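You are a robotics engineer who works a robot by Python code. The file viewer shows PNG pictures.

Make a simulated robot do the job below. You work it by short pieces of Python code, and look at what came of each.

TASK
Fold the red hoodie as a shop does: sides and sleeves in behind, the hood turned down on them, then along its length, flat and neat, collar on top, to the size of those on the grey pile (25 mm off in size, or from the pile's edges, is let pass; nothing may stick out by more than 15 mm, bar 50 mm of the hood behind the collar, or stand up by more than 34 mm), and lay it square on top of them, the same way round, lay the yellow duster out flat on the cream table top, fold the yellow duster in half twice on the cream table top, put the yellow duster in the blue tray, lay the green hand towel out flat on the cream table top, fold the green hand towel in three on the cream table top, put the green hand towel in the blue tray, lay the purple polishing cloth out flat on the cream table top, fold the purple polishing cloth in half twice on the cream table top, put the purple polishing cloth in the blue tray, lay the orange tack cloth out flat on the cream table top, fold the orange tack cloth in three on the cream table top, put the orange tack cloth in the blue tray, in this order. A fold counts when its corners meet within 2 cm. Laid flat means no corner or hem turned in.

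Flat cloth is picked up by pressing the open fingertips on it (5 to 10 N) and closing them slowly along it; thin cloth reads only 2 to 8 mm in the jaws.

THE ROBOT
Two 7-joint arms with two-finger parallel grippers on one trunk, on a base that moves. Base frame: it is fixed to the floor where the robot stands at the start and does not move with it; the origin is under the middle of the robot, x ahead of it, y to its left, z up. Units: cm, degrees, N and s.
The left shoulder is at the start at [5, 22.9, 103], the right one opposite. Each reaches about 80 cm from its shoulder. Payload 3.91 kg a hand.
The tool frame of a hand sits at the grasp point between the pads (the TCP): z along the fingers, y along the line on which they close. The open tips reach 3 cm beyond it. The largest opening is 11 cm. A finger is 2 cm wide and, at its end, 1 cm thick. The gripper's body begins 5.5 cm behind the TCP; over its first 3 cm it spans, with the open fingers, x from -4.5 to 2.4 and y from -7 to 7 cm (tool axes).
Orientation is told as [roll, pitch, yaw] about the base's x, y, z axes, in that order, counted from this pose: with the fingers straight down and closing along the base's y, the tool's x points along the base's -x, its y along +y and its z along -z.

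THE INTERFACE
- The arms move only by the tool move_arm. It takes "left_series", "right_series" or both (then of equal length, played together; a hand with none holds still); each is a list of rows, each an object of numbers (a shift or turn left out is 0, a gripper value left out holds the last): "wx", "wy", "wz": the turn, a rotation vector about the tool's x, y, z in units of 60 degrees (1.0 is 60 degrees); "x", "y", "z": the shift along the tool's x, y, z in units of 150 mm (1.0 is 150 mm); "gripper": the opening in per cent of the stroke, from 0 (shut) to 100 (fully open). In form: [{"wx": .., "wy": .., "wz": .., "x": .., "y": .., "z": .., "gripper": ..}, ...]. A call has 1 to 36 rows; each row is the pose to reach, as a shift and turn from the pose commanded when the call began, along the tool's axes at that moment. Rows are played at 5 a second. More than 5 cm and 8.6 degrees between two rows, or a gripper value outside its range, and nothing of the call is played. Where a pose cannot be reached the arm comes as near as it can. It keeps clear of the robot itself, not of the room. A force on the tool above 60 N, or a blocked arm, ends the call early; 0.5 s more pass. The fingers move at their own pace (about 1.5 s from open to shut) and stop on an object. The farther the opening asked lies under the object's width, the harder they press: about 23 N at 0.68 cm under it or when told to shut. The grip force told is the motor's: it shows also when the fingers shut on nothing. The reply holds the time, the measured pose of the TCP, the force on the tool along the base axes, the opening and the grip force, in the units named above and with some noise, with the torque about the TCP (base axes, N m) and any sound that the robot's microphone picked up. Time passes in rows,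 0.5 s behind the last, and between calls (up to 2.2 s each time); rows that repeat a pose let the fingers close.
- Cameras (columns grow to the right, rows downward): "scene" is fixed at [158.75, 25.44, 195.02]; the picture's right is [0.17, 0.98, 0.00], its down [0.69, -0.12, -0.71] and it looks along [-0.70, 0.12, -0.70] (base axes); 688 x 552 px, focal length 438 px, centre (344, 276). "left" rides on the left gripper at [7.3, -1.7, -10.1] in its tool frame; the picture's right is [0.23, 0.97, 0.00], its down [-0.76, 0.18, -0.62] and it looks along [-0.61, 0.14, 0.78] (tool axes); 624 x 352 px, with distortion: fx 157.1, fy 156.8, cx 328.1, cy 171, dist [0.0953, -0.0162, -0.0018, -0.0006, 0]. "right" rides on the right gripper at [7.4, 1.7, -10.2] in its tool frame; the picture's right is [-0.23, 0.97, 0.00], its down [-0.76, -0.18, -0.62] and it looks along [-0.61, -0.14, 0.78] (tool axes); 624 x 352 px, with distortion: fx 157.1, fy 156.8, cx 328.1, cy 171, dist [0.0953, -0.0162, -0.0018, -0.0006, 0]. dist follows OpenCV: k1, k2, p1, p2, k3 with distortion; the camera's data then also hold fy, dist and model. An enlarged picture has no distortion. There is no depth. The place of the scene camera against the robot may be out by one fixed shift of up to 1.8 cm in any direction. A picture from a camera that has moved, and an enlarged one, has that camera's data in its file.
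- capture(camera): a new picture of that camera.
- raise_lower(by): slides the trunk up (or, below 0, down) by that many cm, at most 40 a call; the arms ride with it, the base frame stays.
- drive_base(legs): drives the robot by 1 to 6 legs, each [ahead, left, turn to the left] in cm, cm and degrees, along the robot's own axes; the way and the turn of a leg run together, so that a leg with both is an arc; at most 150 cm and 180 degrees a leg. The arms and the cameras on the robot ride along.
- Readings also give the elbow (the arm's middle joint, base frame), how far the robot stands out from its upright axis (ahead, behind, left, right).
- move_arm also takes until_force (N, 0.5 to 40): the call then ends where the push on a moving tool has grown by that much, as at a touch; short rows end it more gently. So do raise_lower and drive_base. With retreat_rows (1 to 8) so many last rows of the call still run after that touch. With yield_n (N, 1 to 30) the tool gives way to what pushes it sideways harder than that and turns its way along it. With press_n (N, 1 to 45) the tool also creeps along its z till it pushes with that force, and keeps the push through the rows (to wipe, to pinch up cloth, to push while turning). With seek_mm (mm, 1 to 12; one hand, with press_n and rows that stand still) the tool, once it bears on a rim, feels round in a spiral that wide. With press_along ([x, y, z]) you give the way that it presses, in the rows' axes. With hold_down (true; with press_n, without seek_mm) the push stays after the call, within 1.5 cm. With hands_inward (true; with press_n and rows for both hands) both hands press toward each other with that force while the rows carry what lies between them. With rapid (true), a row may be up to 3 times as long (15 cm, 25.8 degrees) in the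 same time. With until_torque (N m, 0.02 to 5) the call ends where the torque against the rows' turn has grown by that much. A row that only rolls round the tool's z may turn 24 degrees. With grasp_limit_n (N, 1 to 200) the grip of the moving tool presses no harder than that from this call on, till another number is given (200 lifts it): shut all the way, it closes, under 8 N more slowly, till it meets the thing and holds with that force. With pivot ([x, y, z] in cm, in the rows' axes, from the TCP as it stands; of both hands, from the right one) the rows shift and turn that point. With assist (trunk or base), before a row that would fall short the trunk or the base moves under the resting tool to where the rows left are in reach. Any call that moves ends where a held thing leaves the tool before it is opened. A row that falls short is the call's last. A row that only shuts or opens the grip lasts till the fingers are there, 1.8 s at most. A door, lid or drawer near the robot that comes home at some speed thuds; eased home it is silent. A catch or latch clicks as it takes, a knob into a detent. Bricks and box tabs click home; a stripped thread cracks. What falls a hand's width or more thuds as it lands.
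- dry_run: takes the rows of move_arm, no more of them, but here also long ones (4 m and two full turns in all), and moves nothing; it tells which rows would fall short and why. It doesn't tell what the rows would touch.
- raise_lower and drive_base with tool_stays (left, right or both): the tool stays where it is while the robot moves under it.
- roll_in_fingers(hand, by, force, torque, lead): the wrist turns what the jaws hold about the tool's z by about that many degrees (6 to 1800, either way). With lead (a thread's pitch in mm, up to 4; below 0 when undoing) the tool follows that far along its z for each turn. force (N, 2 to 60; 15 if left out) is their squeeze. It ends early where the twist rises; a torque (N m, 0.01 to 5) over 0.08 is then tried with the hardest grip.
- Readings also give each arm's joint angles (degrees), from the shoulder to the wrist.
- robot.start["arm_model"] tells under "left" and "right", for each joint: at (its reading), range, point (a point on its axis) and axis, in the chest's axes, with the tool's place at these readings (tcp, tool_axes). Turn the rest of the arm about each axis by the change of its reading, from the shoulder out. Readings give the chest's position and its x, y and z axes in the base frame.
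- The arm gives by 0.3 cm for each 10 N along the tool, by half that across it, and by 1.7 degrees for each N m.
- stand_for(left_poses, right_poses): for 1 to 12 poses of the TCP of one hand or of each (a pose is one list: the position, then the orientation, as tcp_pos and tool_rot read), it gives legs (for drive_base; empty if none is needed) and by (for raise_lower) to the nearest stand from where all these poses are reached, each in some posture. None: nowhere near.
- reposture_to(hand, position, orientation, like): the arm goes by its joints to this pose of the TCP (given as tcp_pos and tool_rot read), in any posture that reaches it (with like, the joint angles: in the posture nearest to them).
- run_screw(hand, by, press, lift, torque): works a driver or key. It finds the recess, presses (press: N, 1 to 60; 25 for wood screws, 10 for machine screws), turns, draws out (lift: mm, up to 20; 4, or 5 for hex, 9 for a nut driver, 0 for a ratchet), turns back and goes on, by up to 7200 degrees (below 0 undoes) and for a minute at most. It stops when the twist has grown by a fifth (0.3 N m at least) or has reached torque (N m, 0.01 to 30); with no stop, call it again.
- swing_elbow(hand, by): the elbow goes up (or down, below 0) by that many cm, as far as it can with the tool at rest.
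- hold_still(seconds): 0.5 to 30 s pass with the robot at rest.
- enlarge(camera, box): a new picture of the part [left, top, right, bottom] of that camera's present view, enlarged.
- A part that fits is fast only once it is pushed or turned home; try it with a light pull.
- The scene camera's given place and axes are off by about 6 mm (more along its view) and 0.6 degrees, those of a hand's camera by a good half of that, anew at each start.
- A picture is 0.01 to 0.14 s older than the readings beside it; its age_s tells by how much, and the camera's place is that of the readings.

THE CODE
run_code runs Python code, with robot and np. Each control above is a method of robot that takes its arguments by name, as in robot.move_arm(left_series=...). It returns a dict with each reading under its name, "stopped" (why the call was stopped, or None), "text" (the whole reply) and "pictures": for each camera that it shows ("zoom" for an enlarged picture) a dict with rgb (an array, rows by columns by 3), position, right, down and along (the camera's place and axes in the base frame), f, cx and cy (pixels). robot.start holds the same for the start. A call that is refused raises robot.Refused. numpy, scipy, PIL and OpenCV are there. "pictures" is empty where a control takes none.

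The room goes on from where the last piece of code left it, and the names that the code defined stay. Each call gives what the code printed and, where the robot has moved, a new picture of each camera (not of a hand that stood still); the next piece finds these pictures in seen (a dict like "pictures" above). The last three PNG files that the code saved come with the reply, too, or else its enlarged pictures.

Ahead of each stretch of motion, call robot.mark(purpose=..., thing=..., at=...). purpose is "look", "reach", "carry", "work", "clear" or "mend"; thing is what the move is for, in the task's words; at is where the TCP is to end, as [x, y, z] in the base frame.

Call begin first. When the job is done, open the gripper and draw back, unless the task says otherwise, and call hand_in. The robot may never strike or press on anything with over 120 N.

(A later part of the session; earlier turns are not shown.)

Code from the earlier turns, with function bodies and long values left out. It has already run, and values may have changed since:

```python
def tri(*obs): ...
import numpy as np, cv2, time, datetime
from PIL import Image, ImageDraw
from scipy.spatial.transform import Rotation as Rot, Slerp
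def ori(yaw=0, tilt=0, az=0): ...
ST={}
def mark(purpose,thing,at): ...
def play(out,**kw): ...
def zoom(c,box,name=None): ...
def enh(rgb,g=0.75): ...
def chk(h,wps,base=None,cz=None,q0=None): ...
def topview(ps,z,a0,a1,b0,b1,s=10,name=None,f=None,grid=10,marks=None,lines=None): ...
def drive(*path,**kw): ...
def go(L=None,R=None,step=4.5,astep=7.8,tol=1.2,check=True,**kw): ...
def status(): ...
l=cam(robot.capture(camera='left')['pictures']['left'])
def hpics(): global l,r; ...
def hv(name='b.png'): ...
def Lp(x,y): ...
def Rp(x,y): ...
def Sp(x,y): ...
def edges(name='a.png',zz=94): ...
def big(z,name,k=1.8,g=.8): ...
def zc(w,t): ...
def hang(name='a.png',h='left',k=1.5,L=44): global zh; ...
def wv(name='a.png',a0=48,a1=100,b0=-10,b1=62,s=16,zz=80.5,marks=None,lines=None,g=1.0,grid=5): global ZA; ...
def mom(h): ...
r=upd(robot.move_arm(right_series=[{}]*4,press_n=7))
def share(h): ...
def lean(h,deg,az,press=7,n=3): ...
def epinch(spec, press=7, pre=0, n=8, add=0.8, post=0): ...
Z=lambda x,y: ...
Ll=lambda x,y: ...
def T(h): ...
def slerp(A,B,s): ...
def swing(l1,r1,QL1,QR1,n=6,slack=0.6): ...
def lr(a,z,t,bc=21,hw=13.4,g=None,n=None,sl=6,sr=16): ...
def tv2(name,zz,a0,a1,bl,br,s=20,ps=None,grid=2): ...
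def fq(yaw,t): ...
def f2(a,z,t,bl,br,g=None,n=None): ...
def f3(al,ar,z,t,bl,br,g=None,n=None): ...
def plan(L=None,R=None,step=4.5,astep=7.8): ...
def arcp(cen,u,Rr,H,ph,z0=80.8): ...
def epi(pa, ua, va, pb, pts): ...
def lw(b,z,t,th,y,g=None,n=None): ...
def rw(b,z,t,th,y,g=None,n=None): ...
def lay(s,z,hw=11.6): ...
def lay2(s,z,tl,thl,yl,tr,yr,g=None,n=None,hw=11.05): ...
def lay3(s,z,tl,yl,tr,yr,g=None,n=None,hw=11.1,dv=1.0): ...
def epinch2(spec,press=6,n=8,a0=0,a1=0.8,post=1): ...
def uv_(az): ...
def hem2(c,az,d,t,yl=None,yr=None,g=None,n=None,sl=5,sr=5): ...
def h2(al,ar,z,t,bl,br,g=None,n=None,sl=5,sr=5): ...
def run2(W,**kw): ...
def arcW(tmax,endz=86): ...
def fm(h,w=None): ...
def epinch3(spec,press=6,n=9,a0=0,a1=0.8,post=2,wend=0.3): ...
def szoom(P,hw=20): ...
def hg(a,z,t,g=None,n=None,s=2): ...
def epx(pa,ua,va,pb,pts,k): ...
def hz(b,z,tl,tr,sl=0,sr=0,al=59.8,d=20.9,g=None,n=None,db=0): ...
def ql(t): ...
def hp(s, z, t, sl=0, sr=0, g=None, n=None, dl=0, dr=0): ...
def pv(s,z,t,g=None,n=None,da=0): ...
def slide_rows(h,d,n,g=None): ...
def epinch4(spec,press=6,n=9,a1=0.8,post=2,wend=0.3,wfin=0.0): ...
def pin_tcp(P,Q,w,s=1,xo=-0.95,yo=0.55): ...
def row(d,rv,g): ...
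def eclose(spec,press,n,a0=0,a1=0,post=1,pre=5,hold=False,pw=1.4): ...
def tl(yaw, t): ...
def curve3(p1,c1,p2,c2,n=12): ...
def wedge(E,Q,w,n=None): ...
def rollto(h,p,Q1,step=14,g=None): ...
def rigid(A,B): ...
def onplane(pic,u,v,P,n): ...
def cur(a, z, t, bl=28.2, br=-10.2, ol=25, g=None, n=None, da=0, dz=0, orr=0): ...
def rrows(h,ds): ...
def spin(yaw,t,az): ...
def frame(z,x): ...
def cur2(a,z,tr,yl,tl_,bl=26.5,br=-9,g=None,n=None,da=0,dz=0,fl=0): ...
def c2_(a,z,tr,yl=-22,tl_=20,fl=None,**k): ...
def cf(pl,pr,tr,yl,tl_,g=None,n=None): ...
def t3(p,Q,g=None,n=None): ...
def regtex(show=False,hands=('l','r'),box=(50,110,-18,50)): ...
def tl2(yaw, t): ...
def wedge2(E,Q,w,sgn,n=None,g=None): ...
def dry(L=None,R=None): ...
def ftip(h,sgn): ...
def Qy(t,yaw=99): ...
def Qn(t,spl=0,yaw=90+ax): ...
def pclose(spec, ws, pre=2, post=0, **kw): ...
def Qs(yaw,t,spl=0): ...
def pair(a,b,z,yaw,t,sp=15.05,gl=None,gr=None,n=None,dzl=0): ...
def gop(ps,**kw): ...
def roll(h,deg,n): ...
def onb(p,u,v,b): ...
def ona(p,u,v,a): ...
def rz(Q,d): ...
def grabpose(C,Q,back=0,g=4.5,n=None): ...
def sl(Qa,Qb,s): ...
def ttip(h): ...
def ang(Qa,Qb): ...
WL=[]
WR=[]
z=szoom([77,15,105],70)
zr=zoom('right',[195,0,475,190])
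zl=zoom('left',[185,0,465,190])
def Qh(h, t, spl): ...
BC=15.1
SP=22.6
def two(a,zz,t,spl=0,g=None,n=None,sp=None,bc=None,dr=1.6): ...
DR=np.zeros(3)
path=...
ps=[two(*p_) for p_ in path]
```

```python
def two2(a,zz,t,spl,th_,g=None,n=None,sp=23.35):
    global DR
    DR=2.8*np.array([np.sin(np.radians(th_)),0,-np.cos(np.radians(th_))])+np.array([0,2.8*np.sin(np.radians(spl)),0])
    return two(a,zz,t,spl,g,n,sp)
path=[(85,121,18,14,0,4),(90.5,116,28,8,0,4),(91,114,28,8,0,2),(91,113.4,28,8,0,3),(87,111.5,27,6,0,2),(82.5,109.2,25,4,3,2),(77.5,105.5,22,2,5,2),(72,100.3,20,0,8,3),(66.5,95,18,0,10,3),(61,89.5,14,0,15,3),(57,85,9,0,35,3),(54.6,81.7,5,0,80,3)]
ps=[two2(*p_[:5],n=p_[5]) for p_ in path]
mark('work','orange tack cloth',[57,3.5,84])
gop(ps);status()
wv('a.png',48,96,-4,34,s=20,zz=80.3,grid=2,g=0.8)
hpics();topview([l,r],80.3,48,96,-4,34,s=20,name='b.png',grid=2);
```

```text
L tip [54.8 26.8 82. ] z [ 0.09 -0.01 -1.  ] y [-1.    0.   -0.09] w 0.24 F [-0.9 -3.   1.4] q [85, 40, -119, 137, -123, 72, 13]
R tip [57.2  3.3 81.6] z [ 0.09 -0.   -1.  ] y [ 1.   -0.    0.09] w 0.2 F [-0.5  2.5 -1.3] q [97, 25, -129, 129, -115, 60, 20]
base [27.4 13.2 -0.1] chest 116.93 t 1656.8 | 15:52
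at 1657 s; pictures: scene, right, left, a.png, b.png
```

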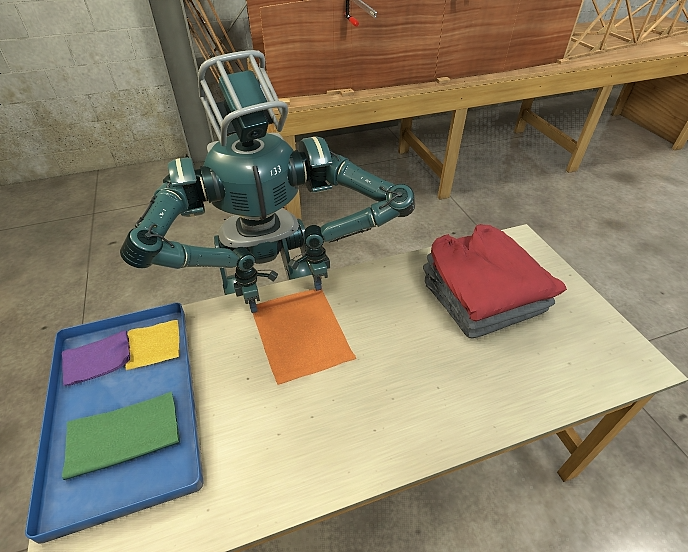

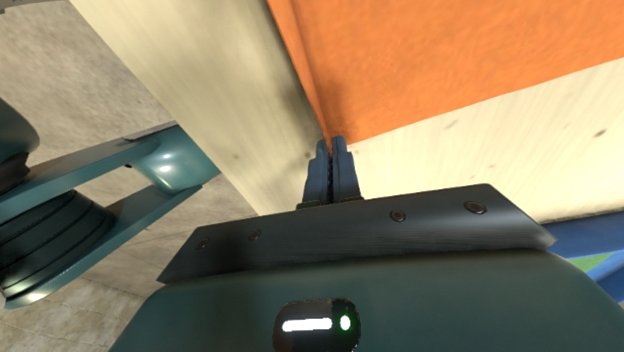

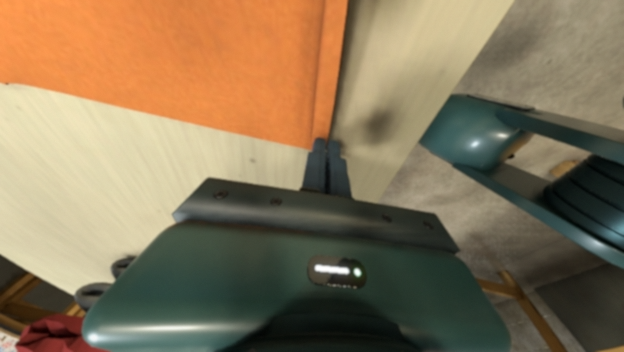

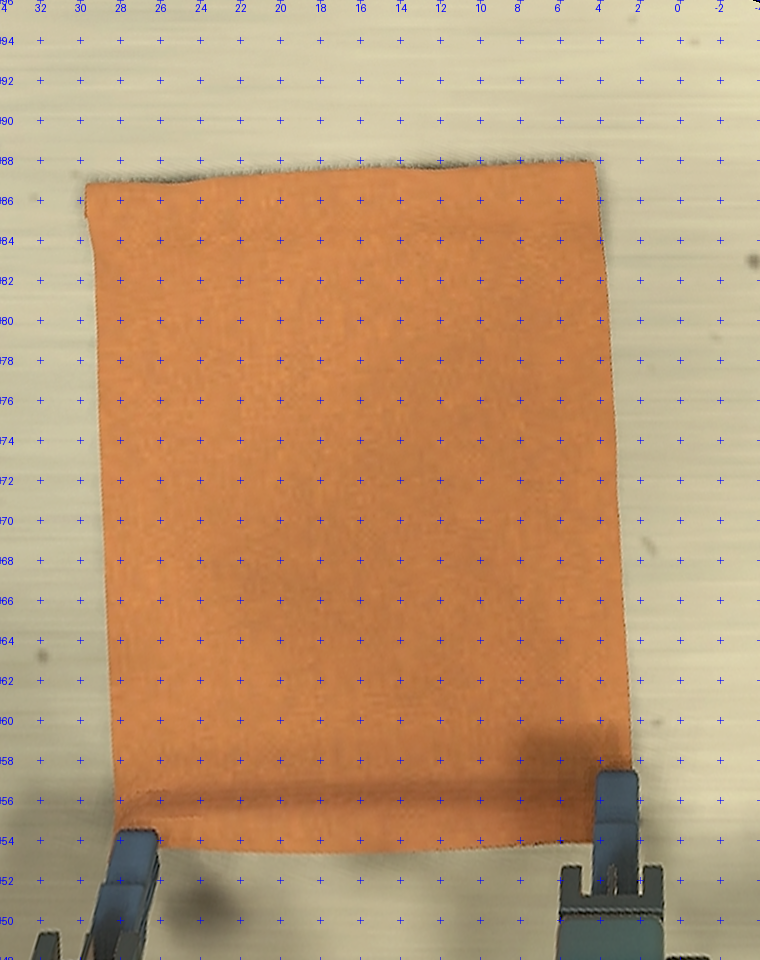

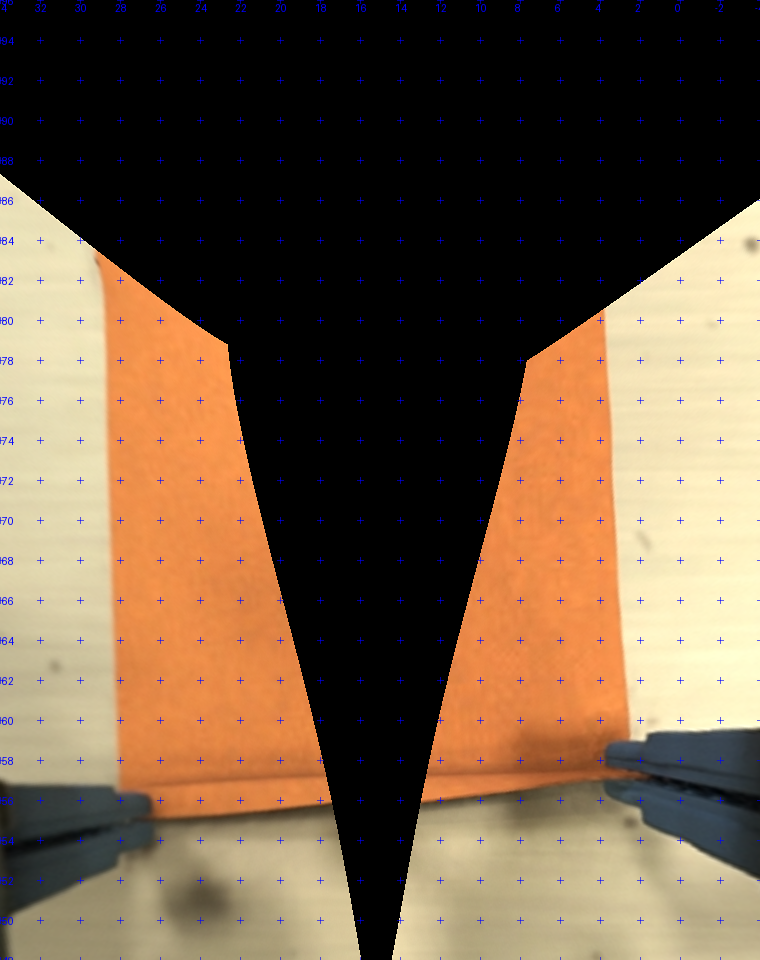

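```python
EL=ftip('left',-1)+[-0.2,-0.25,-0.8];ER=ftip('right',1)+[-0.2,0.25,-0.45];print(EL,ER)
WL=[wedge2(EL,Qh('left',3,0),0.24,1,2)[:2]+(None,2)];WR=[wedge2(ER,Qh('right',3,0),0.2,-1,2)[:2]+(None,2)]
for w,t in((1.0,0),(2.0,-4),(3.0,-8),(4.0,-10),(4.0,-10)):
    WL.append(wedge2(EL,Qh('left',t,0),w,1,1));WR.append(wedge2(ER,Qh('right',t,0),w,-1,1))
mark('clear','orange tack cloth',[55,3.5,88])
WL.append(wedge2(EL+[0,0,2],Qh('left',-8,0),4,1,2));WR.append(wedge2(ER+[0,0,2],Qh('right',-8,0),4,-1,2))
WL.append(t3([54.3,26.6,86],Qh('left',1,0),4.4,3));WR.append(t3([55,3.9,86],Qh('right',1,0),4.4,3))
go(L=WL,R=WR);status()
```

```text
[54.78855295 26.49844331 80.70982378] [57.23838084  3.50275208 80.68591207]
L tip [54.3 26.6 86.4] z [ 0.02  0.   -1.  ] y [-1.   -0.   -0.02] w 4.45 F [-0.6  0.7 -0.7] q [91, 41, -114, 139, -109, 74, 10]
R tip [55.   3.8 86.5] z [ 0.02  0.01 -1.  ] y [ 1.   -0.    0.02] w 4.34 F [-0.5  0.4 -0.4] q [103, 26, -124, 134, -103, 62, 18]
base [27.4 13.2 -0.1] chest 117.12 t 1659.7 | 15:53
at 1660 s; pictures: scene, right, left
```

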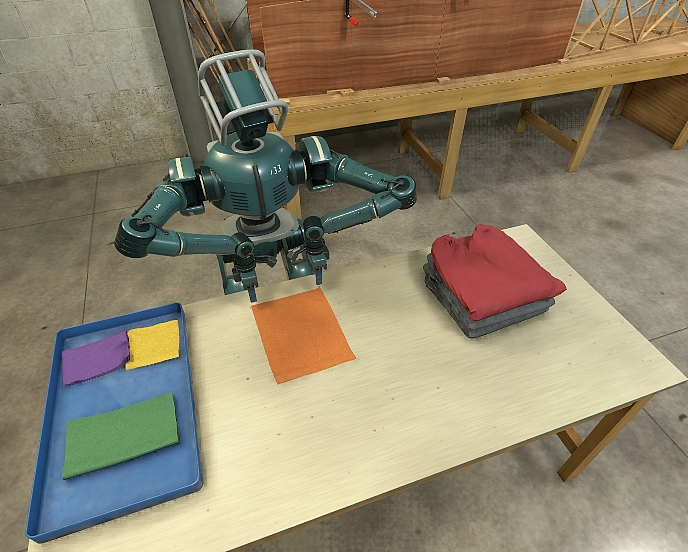

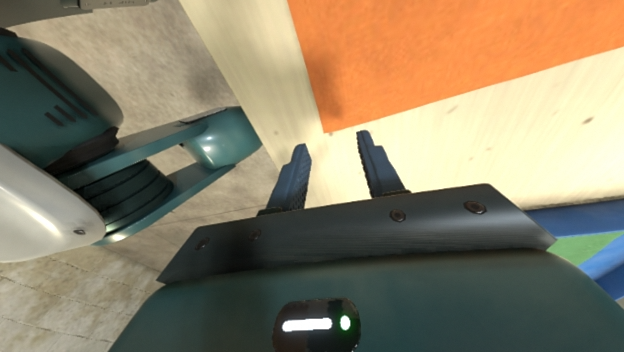

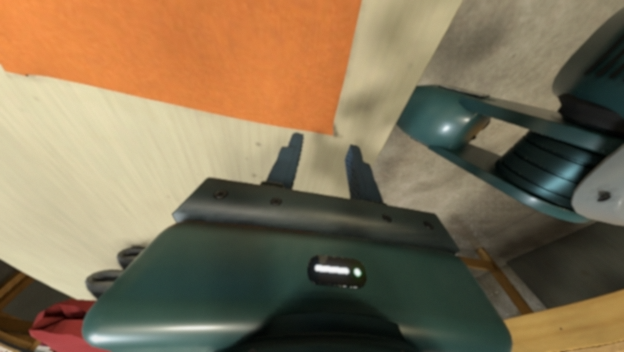

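```python
wv('a.png',48,96,-4,34,s=20,zz=80.25,grid=2,g=0.8)
hpics();zl=zoom('left',[215,30,435,190]);zr=zoom('right',[215,30,435,190])
tv2('b.png',80.25,49,63,(19,32),(-1,12),s=40,ps=(zl,zr),grid=1)
ims=[enh(szoom(P_,7)['rgb'],.7)[::2,::2] for P_ in([86,29,80.3],[87.5,4.5,80.3],[55,27.5,80.3],[55.5,3,80.3])]
Image.fromarray(np.vstack([np.hstack(ims[:2]),np.hstack(ims[2:])])).resize((1032,828)).save('c.png')
```

```text
at 1660 s; pictures: a.png, b.png, c.png
```

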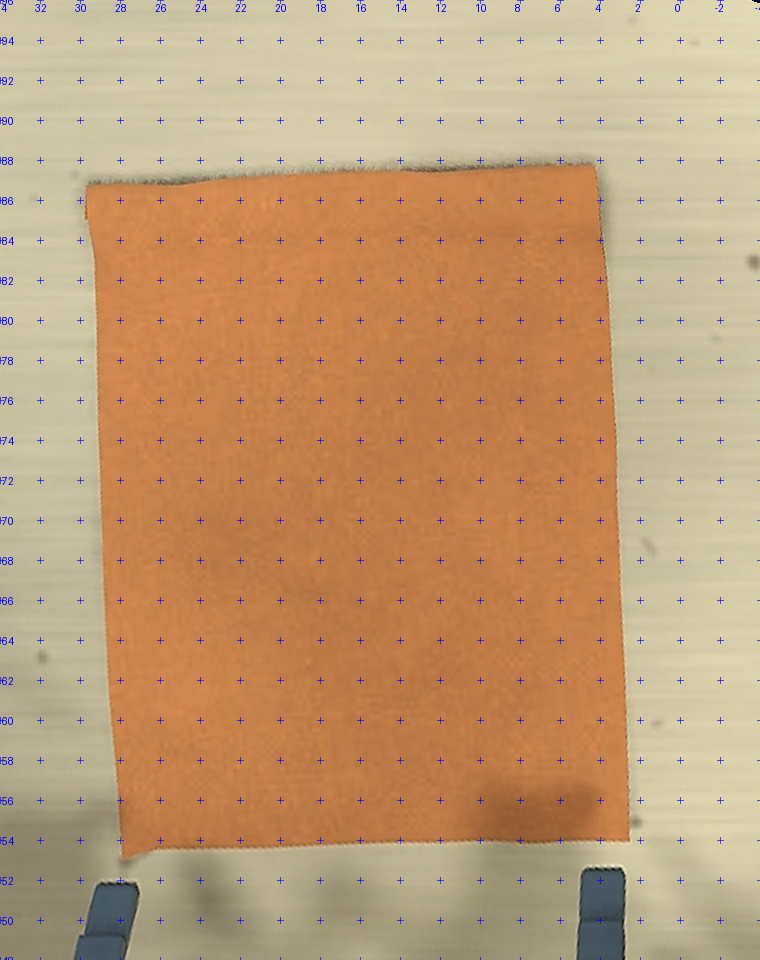

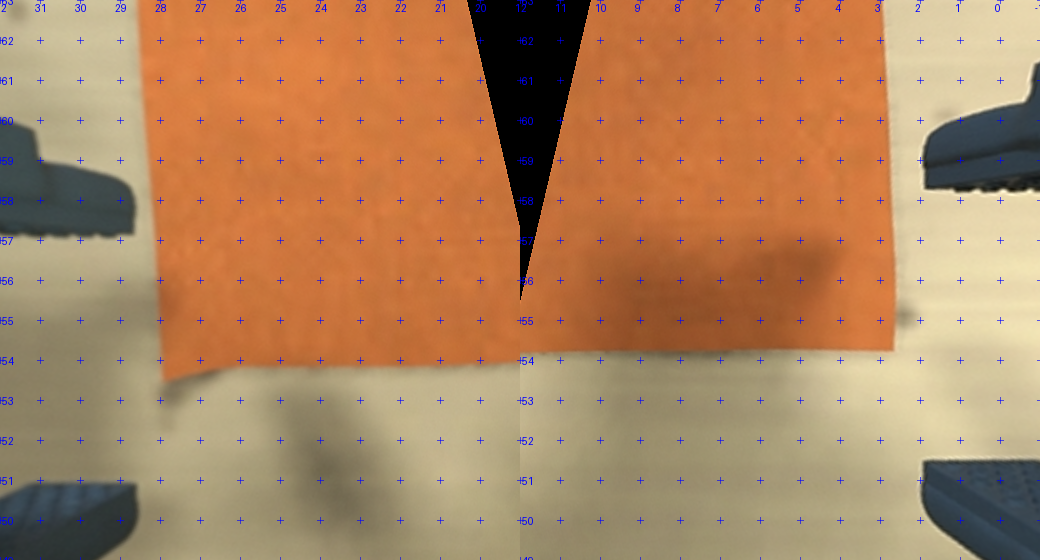

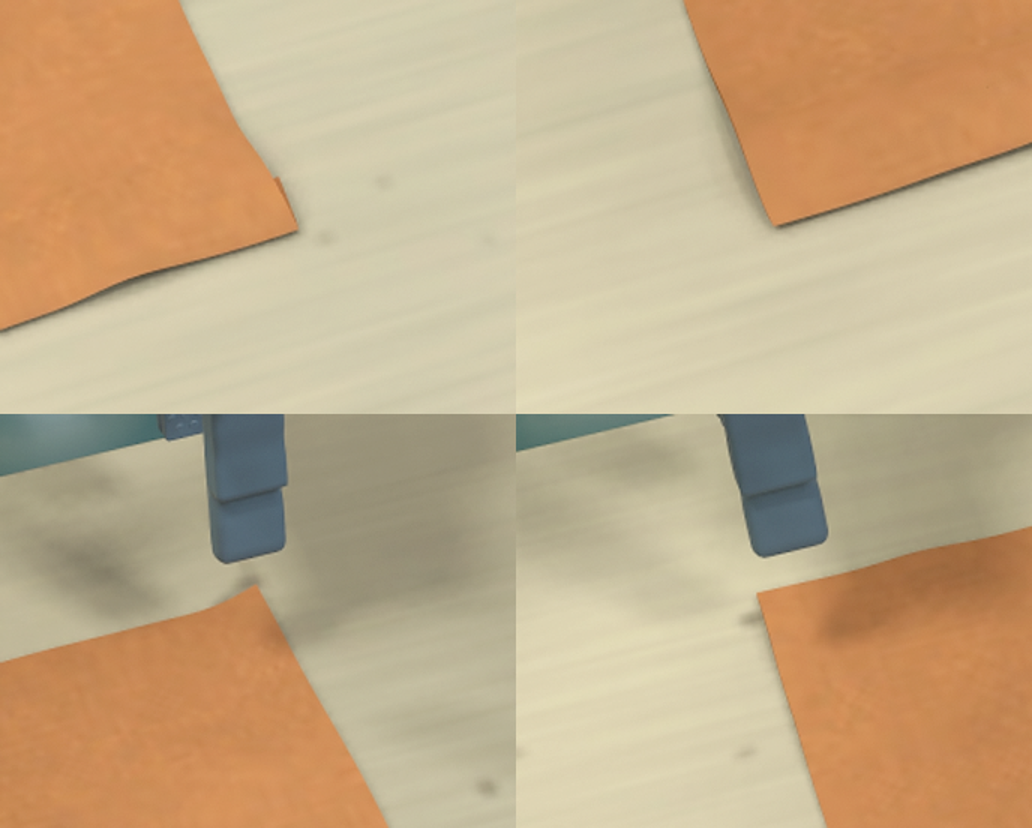

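```python
import inspect
print(status())
z=szoom(np.array([85.5,27.5,80.2]),6)
```

```text
L tip [54.3 26.6 86.4] z [ 0.02  0.   -1.  ] y [-1.   -0.   -0.02] w 4.45 F [-0.6  0.7 -0.7] q [91, 41, -114, 139, -109, 74, 10]
R tip [55.   3.8 86.5] z [ 0.02  0.01 -1.  ] y [ 1.   -0.    0.02] w 4.34 F [-0.5  0.4 -0.4] q [103, 26, -124, 134, -103, 62, 18]
base [27.4 13.2 -0.1] chest 117.12 t 1659.7 | 15:53
None
at 1660 s; pictures: 2944_zoom.png
```

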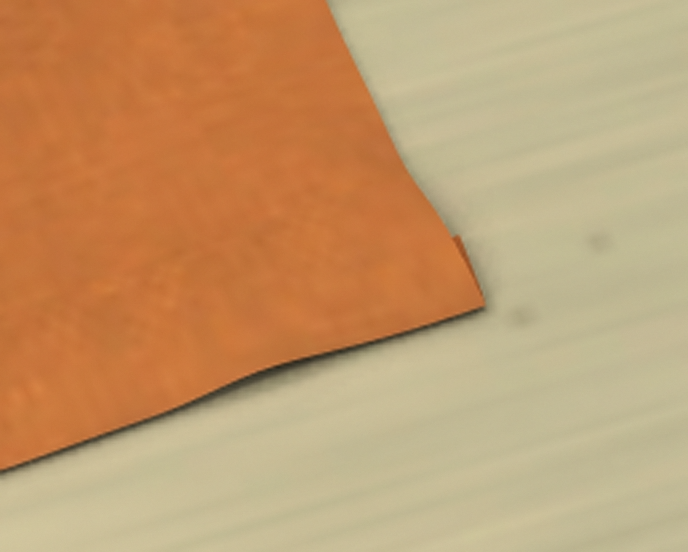

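```python
z=szoom(np.array([85.5,17,80.2]),32)
big(z,'b.png',2,1.0)
wv('a.png',48,94,-4,36,s=24,zz=80.3,grid=5)
```

```text
at 1660 s; pictures: b.png, a.png
```

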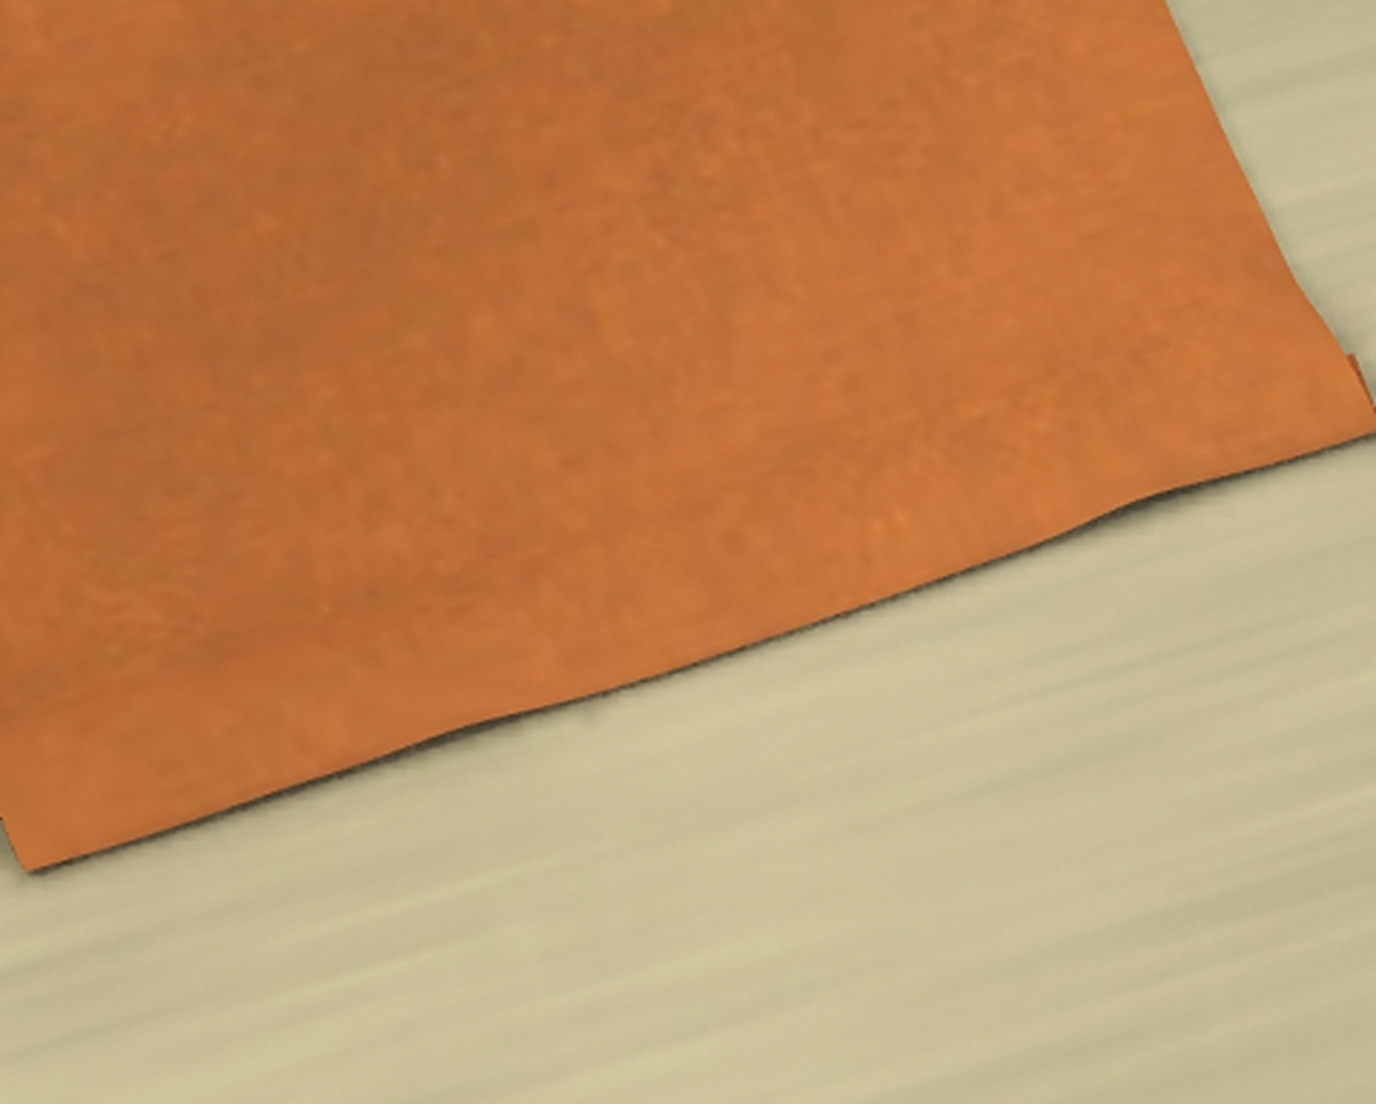

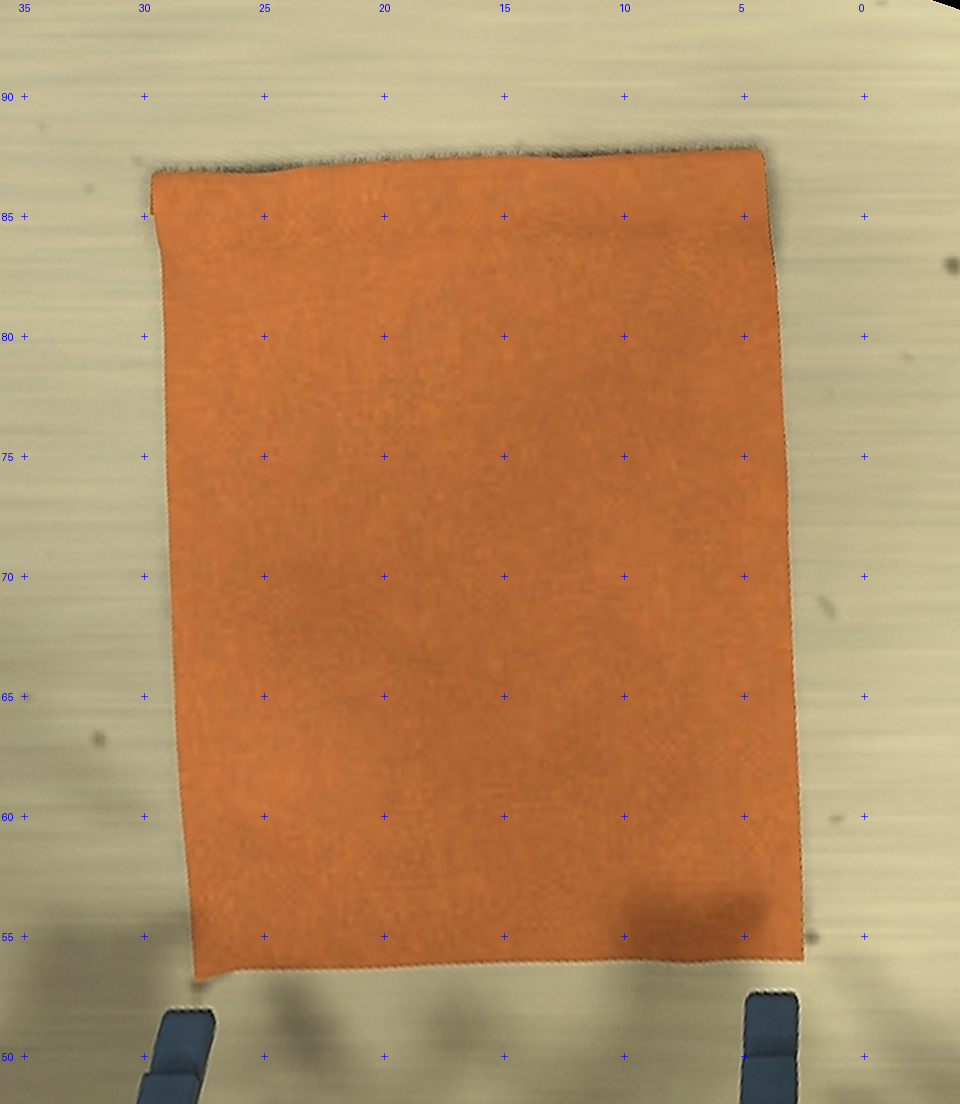

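```python
from PIL import Image
z1=szoom(np.array([86.5,5.5,80.2]),6)
z2=szoom(np.array([86.5,14,80.2]),8)
z3=szoom(np.array([86.0,26,80.2]),8)
z4=szoom(np.array([55,4,80.2]),8)
im=np.vstack([np.hstack([z1['rgb'],z2['rgb']]),np.hstack([z3['rgb'],z4['rgb']])])
Image.fromarray(im).save('a.png')
```

```text
at 1660 s; pictures: a.png
```

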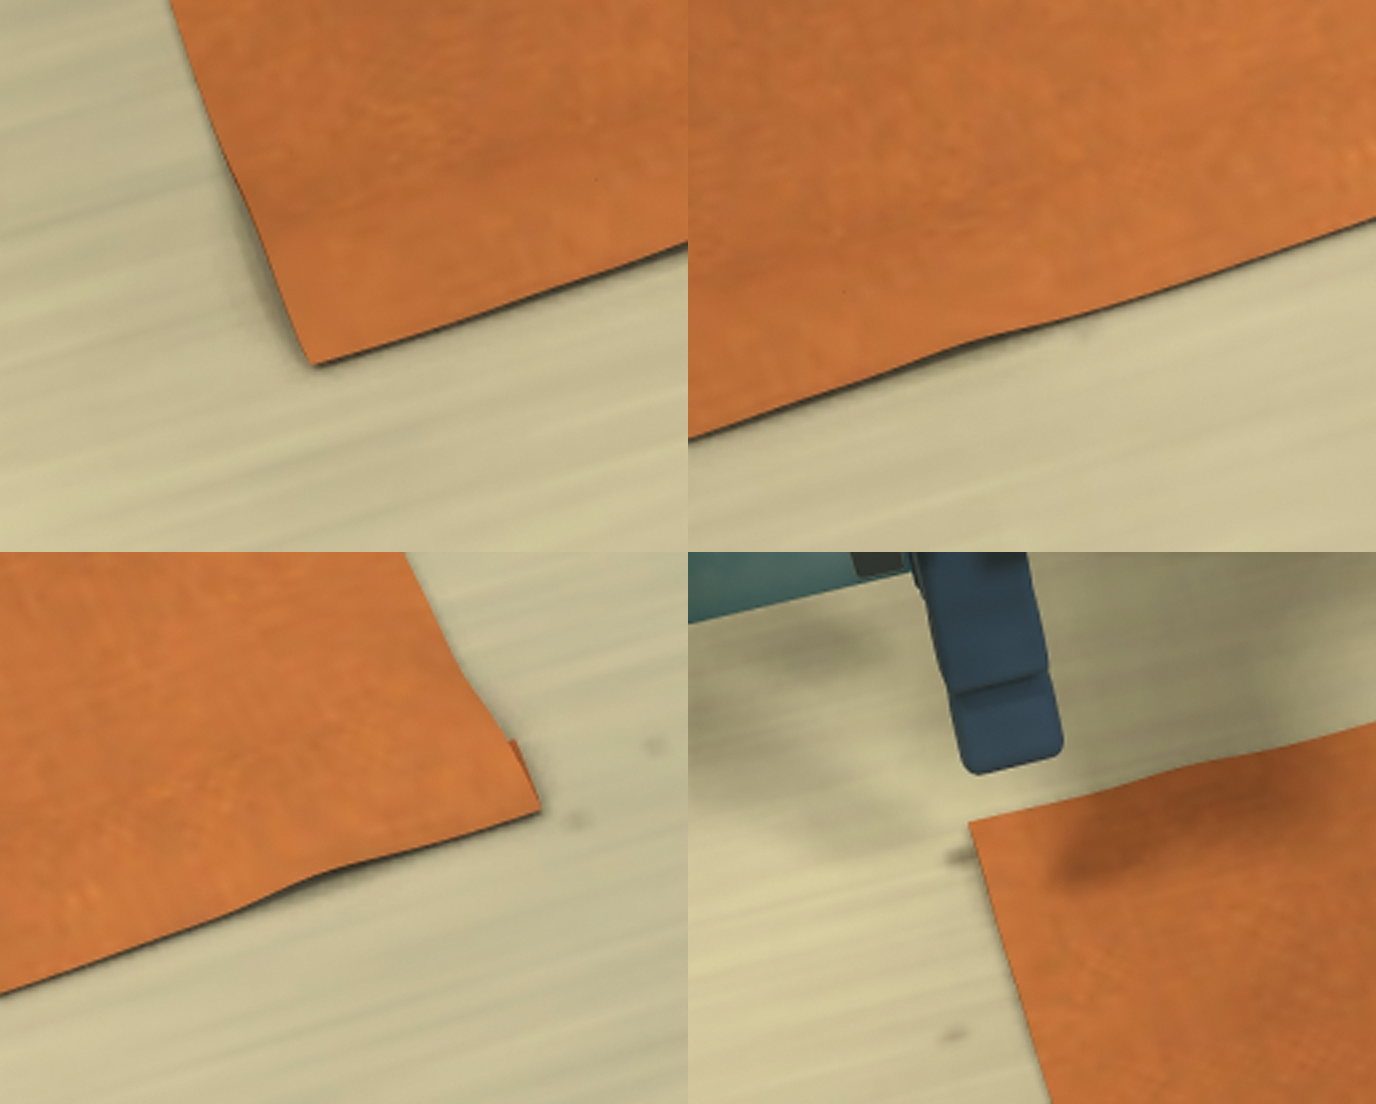

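```python
import os
import time
for f in ['c.png','s.png','r.png','t.png','l.png']: print(f,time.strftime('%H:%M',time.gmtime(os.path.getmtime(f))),Image.open(f).size)
ims=[Image.open(f).convert('RGB') for f in ['c.png','s.png']]
ims=[i.resize((int(i.width*600/i.height),600)) for i in ims]
W=sum(i.width for i in ims);o=Image.new('RGB',(W,600));x0=0
for i in ims:o.paste(i,(x0,0));x0+=i.width
o.save('o.png')
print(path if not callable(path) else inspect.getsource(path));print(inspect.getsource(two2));print(DR,SP,BC)
hp=hpics()
```

```text
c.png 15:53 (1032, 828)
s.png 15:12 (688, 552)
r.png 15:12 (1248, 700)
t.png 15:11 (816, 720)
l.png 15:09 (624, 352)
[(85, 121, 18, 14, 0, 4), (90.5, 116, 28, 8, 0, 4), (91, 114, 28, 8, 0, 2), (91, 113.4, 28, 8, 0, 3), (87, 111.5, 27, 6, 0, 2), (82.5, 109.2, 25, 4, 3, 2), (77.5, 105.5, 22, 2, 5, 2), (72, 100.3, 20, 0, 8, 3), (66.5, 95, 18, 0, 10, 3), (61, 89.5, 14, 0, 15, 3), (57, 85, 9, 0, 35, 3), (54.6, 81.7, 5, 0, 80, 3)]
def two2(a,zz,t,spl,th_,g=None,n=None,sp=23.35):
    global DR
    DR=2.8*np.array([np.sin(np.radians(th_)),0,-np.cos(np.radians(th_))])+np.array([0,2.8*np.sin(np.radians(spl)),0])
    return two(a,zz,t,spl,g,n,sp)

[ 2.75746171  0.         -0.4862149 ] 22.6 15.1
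at 1660 s; pictures: o.png
```

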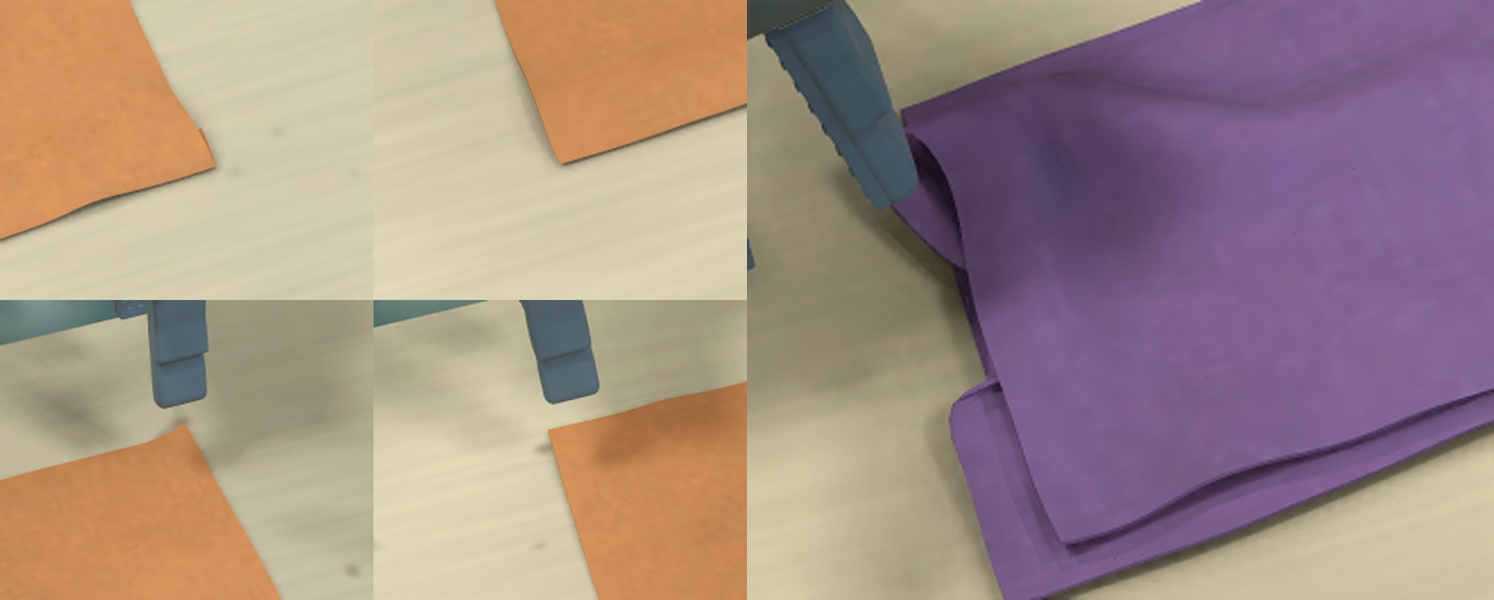

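```python
l,r=hp
topview([l],80.25,48,64,20,34,s=40,name='l.png',f=lambda x:enh(x,1.0),grid=2)
topview([r],80.25,48,64,-3,11,s=40,name='r.png',f=lambda x:enh(x,1.0),grid=2)
Image.fromarray(np.hstack([np.array(Image.open('l.png').convert('RGB')),np.array(Image.open('r.png').convert('RGB'))])).save('a.png')
os.remove('l.png');os.remove('r.png')
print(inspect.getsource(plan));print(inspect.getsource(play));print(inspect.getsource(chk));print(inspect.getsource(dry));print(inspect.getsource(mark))
```

```text
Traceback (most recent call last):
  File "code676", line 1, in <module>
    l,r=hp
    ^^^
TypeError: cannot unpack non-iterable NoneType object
at 1660 s; pictures: none, as the robot has not moved
```

```python
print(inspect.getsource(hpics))
hpics()
topview([l],80.25,48,64,20,34,s=40,name='l.png',f=lambda x:enh(x,1.0),grid=2)
topview([r],80.25,48,64,-3,11,s=40,name='r.png',f=lambda x:enh(x,1.0),grid=2)
Image.fromarray(np.hstack([np.array(Image.open('l.png').convert('RGB')),np.array(Image.open('r.png').convert('RGB'))])).save('a.png')
os.remove('l.png');os.remove('r.png')
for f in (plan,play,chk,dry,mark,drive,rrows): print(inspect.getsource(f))
```

```text
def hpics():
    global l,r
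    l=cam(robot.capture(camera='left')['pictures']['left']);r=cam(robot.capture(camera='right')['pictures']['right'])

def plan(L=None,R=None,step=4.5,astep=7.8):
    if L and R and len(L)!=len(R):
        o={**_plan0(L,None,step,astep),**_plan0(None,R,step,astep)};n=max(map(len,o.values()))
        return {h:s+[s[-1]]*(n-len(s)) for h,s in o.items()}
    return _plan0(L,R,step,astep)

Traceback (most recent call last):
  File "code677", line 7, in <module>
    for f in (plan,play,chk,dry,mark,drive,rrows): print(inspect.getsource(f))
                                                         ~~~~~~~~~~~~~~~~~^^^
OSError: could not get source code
at 1660 s; pictures: a.png
```

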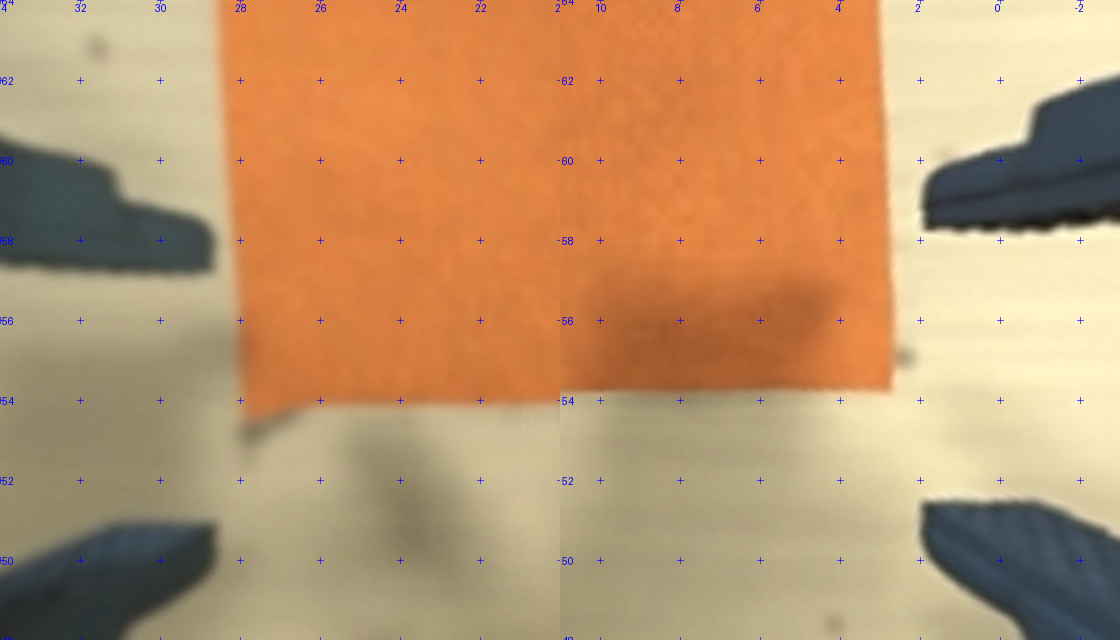

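```python
DR=np.zeros(3)
mark('mend','orange tack cloth: near corners, to free the tucked far hem',[54.5,15.2,83])
QL=Qh('left',1.5,0);QR=Qh('right',1.5,0)
go(L=[t3([54.35,26.4,81.6],QL,None,2),t3([54.35,26.4,80.45],QL,None,2)],R=[t3([54.7,4.1,81.6],QR,None,2),t3([54.7,4.1,80.45],QR,None,2)])
status()
r_=eclose({'left':(ST['left_width'],0,[1,0,0]),'right':(ST['right_width'],0,[1,0,0])},7,12,0,0.3,post=2,pre=4)
print(r_['stopped']);status();print(ttip('left'),ttip('right'))
```

```text
L tip [54.3 26.3 81. ] z [ 0.03  0.   -1.  ] y [-1.    0.01 -0.03] w 4.45 F [0.1 0.1 0.4] q [84, 39, -119, 134, -119, 71, 11]
R tip [54.8  4.2 80.9] z [ 0.03  0.   -1.  ] y [1.   0.01 0.03] w 4.34 F [ 1.4 -0.2  0.2] q [95, 22, -129, 130, -113, 60, 22]
base [27.4 13.2 -0.1] chest 116.85 t 1660.9 | 15:56
None
L tip [56.4 26.3 80.7] z [ 0.03  0.   -1.  ] y [-1.    0.01 -0.03] w 0.27 F [ 1.7 -0.4  7.3] q [84, 39, -118, 130, -117, 70, 7]
R tip [56.6  4.2 80.6] z [ 0.04 -0.   -1.  ] y [1.   0.01 0.04] w 0.24 F [-0.3  0.6  6.4] q [96, 23, -128, 126, -111, 59, 18]
base [27.4 13.2 -0.1] chest 116.98 t 1665.2 | 15:56
[56.46491249 26.3497589  80.23183209] [56.57487542  4.22867847 80.12201938]
at 1665 s; pictures: scene, right, left
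```

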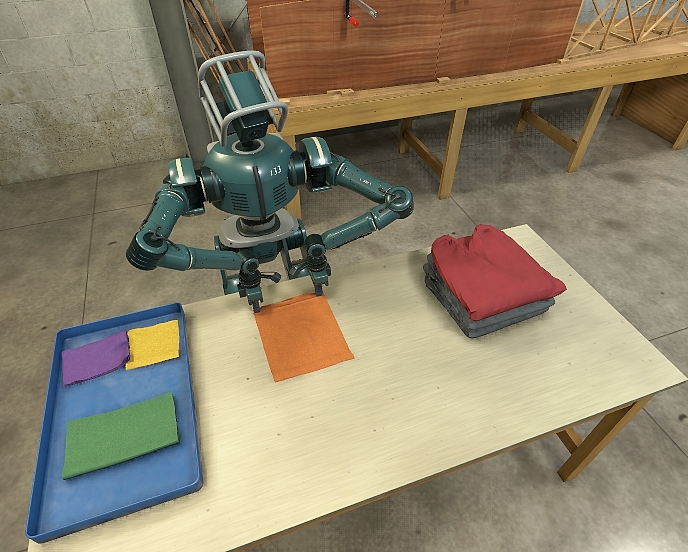

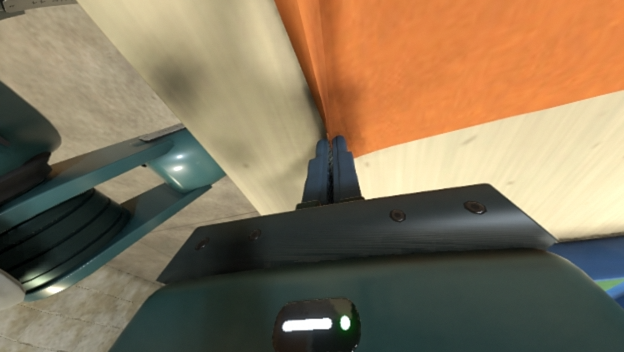

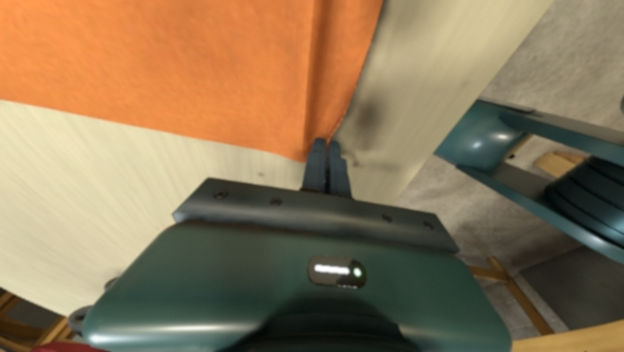

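```python
zl=zoom('left',[270,90,390,190]);zr=zoom('right',[270,90,390,190]);zs=szoom(np.array([57,15,81]),36)
a_=np.hstack([zl['rgb'],zr['rgb']]);Image.fromarray(a_).save('a.png');big(zs,'b.png',2,1.0)
```

```text
at 1665 s; pictures: a.png, b.png
```

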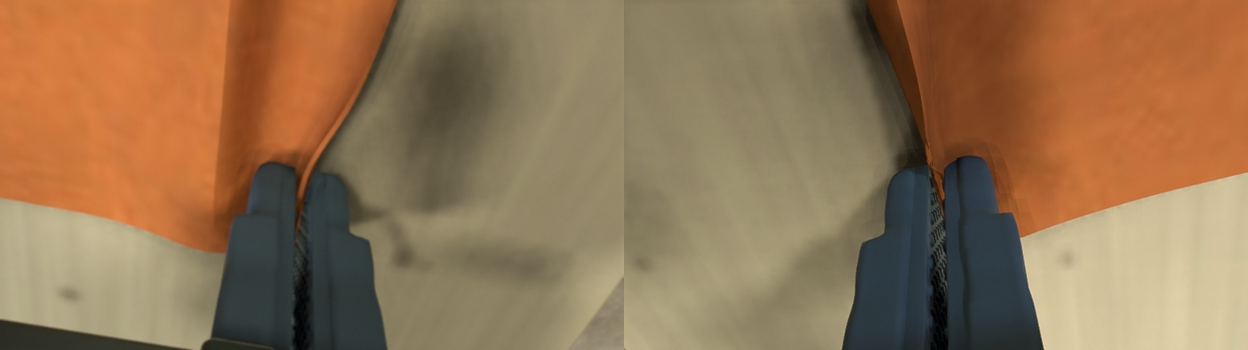

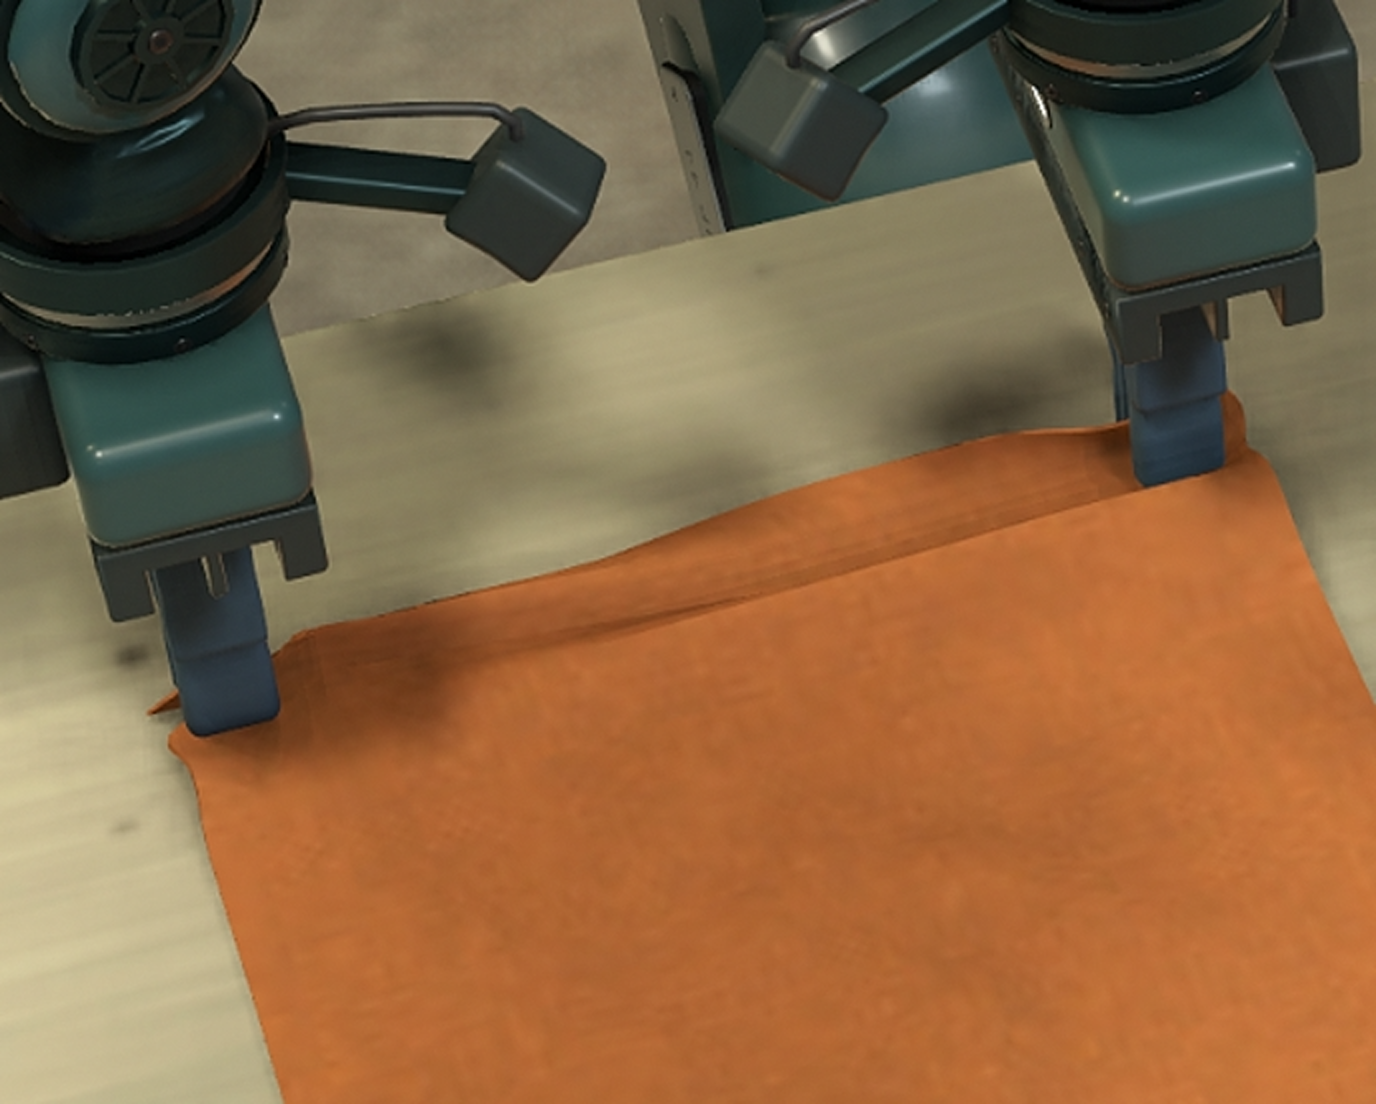

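```python
SP=22.15;BC=15.28;DR=np.zeros(3)
mark('mend','orange tack cloth: lift it clear so that the far hem drops out',[90,15.3,120])
pth=[(57.3,82.5,3,0,2),(61.5,87.5,8,0,2),(70,96.5,14,1,3),(78,104.5,20,3,3),(85,112,25,6,3),(89,116.5,28,8,2),(90.5,118.5,28,8,2)]
ps=[two(a,z_,t,s_,None,n) for a,z_,t,s_,n in pth]
print(dry([p[0] for p in ps],[p[1] for p in ps]))
gop(ps);status()
zs=szoom(np.array([90,15,98]),72);big(zs,'b.png',1.5,1.0)
```

```text
every row is in reach
L tip [ 90.5  26.5 118.5] z [ 0.46 -0.15 -0.88] y [-0.89  0.   -0.46] w 0.18 F [-0.3 -2.6 -1. ] q [113, 26, -90, 68, -86, 81, -49]
R tip [ 90.6   3.9 118.6] z [ 0.46  0.14 -0.88] y [0.89 0.   0.46] w 0.23 F [ 0.8  1.9 -1. ] q [120, 20, -102, 65, -77, 75, -46]
base [27.4 13.2 -0.1] chest 116.98 t 1668.9 | 15:57
at 1670 s; pictures: scene, right, left, b.png
```

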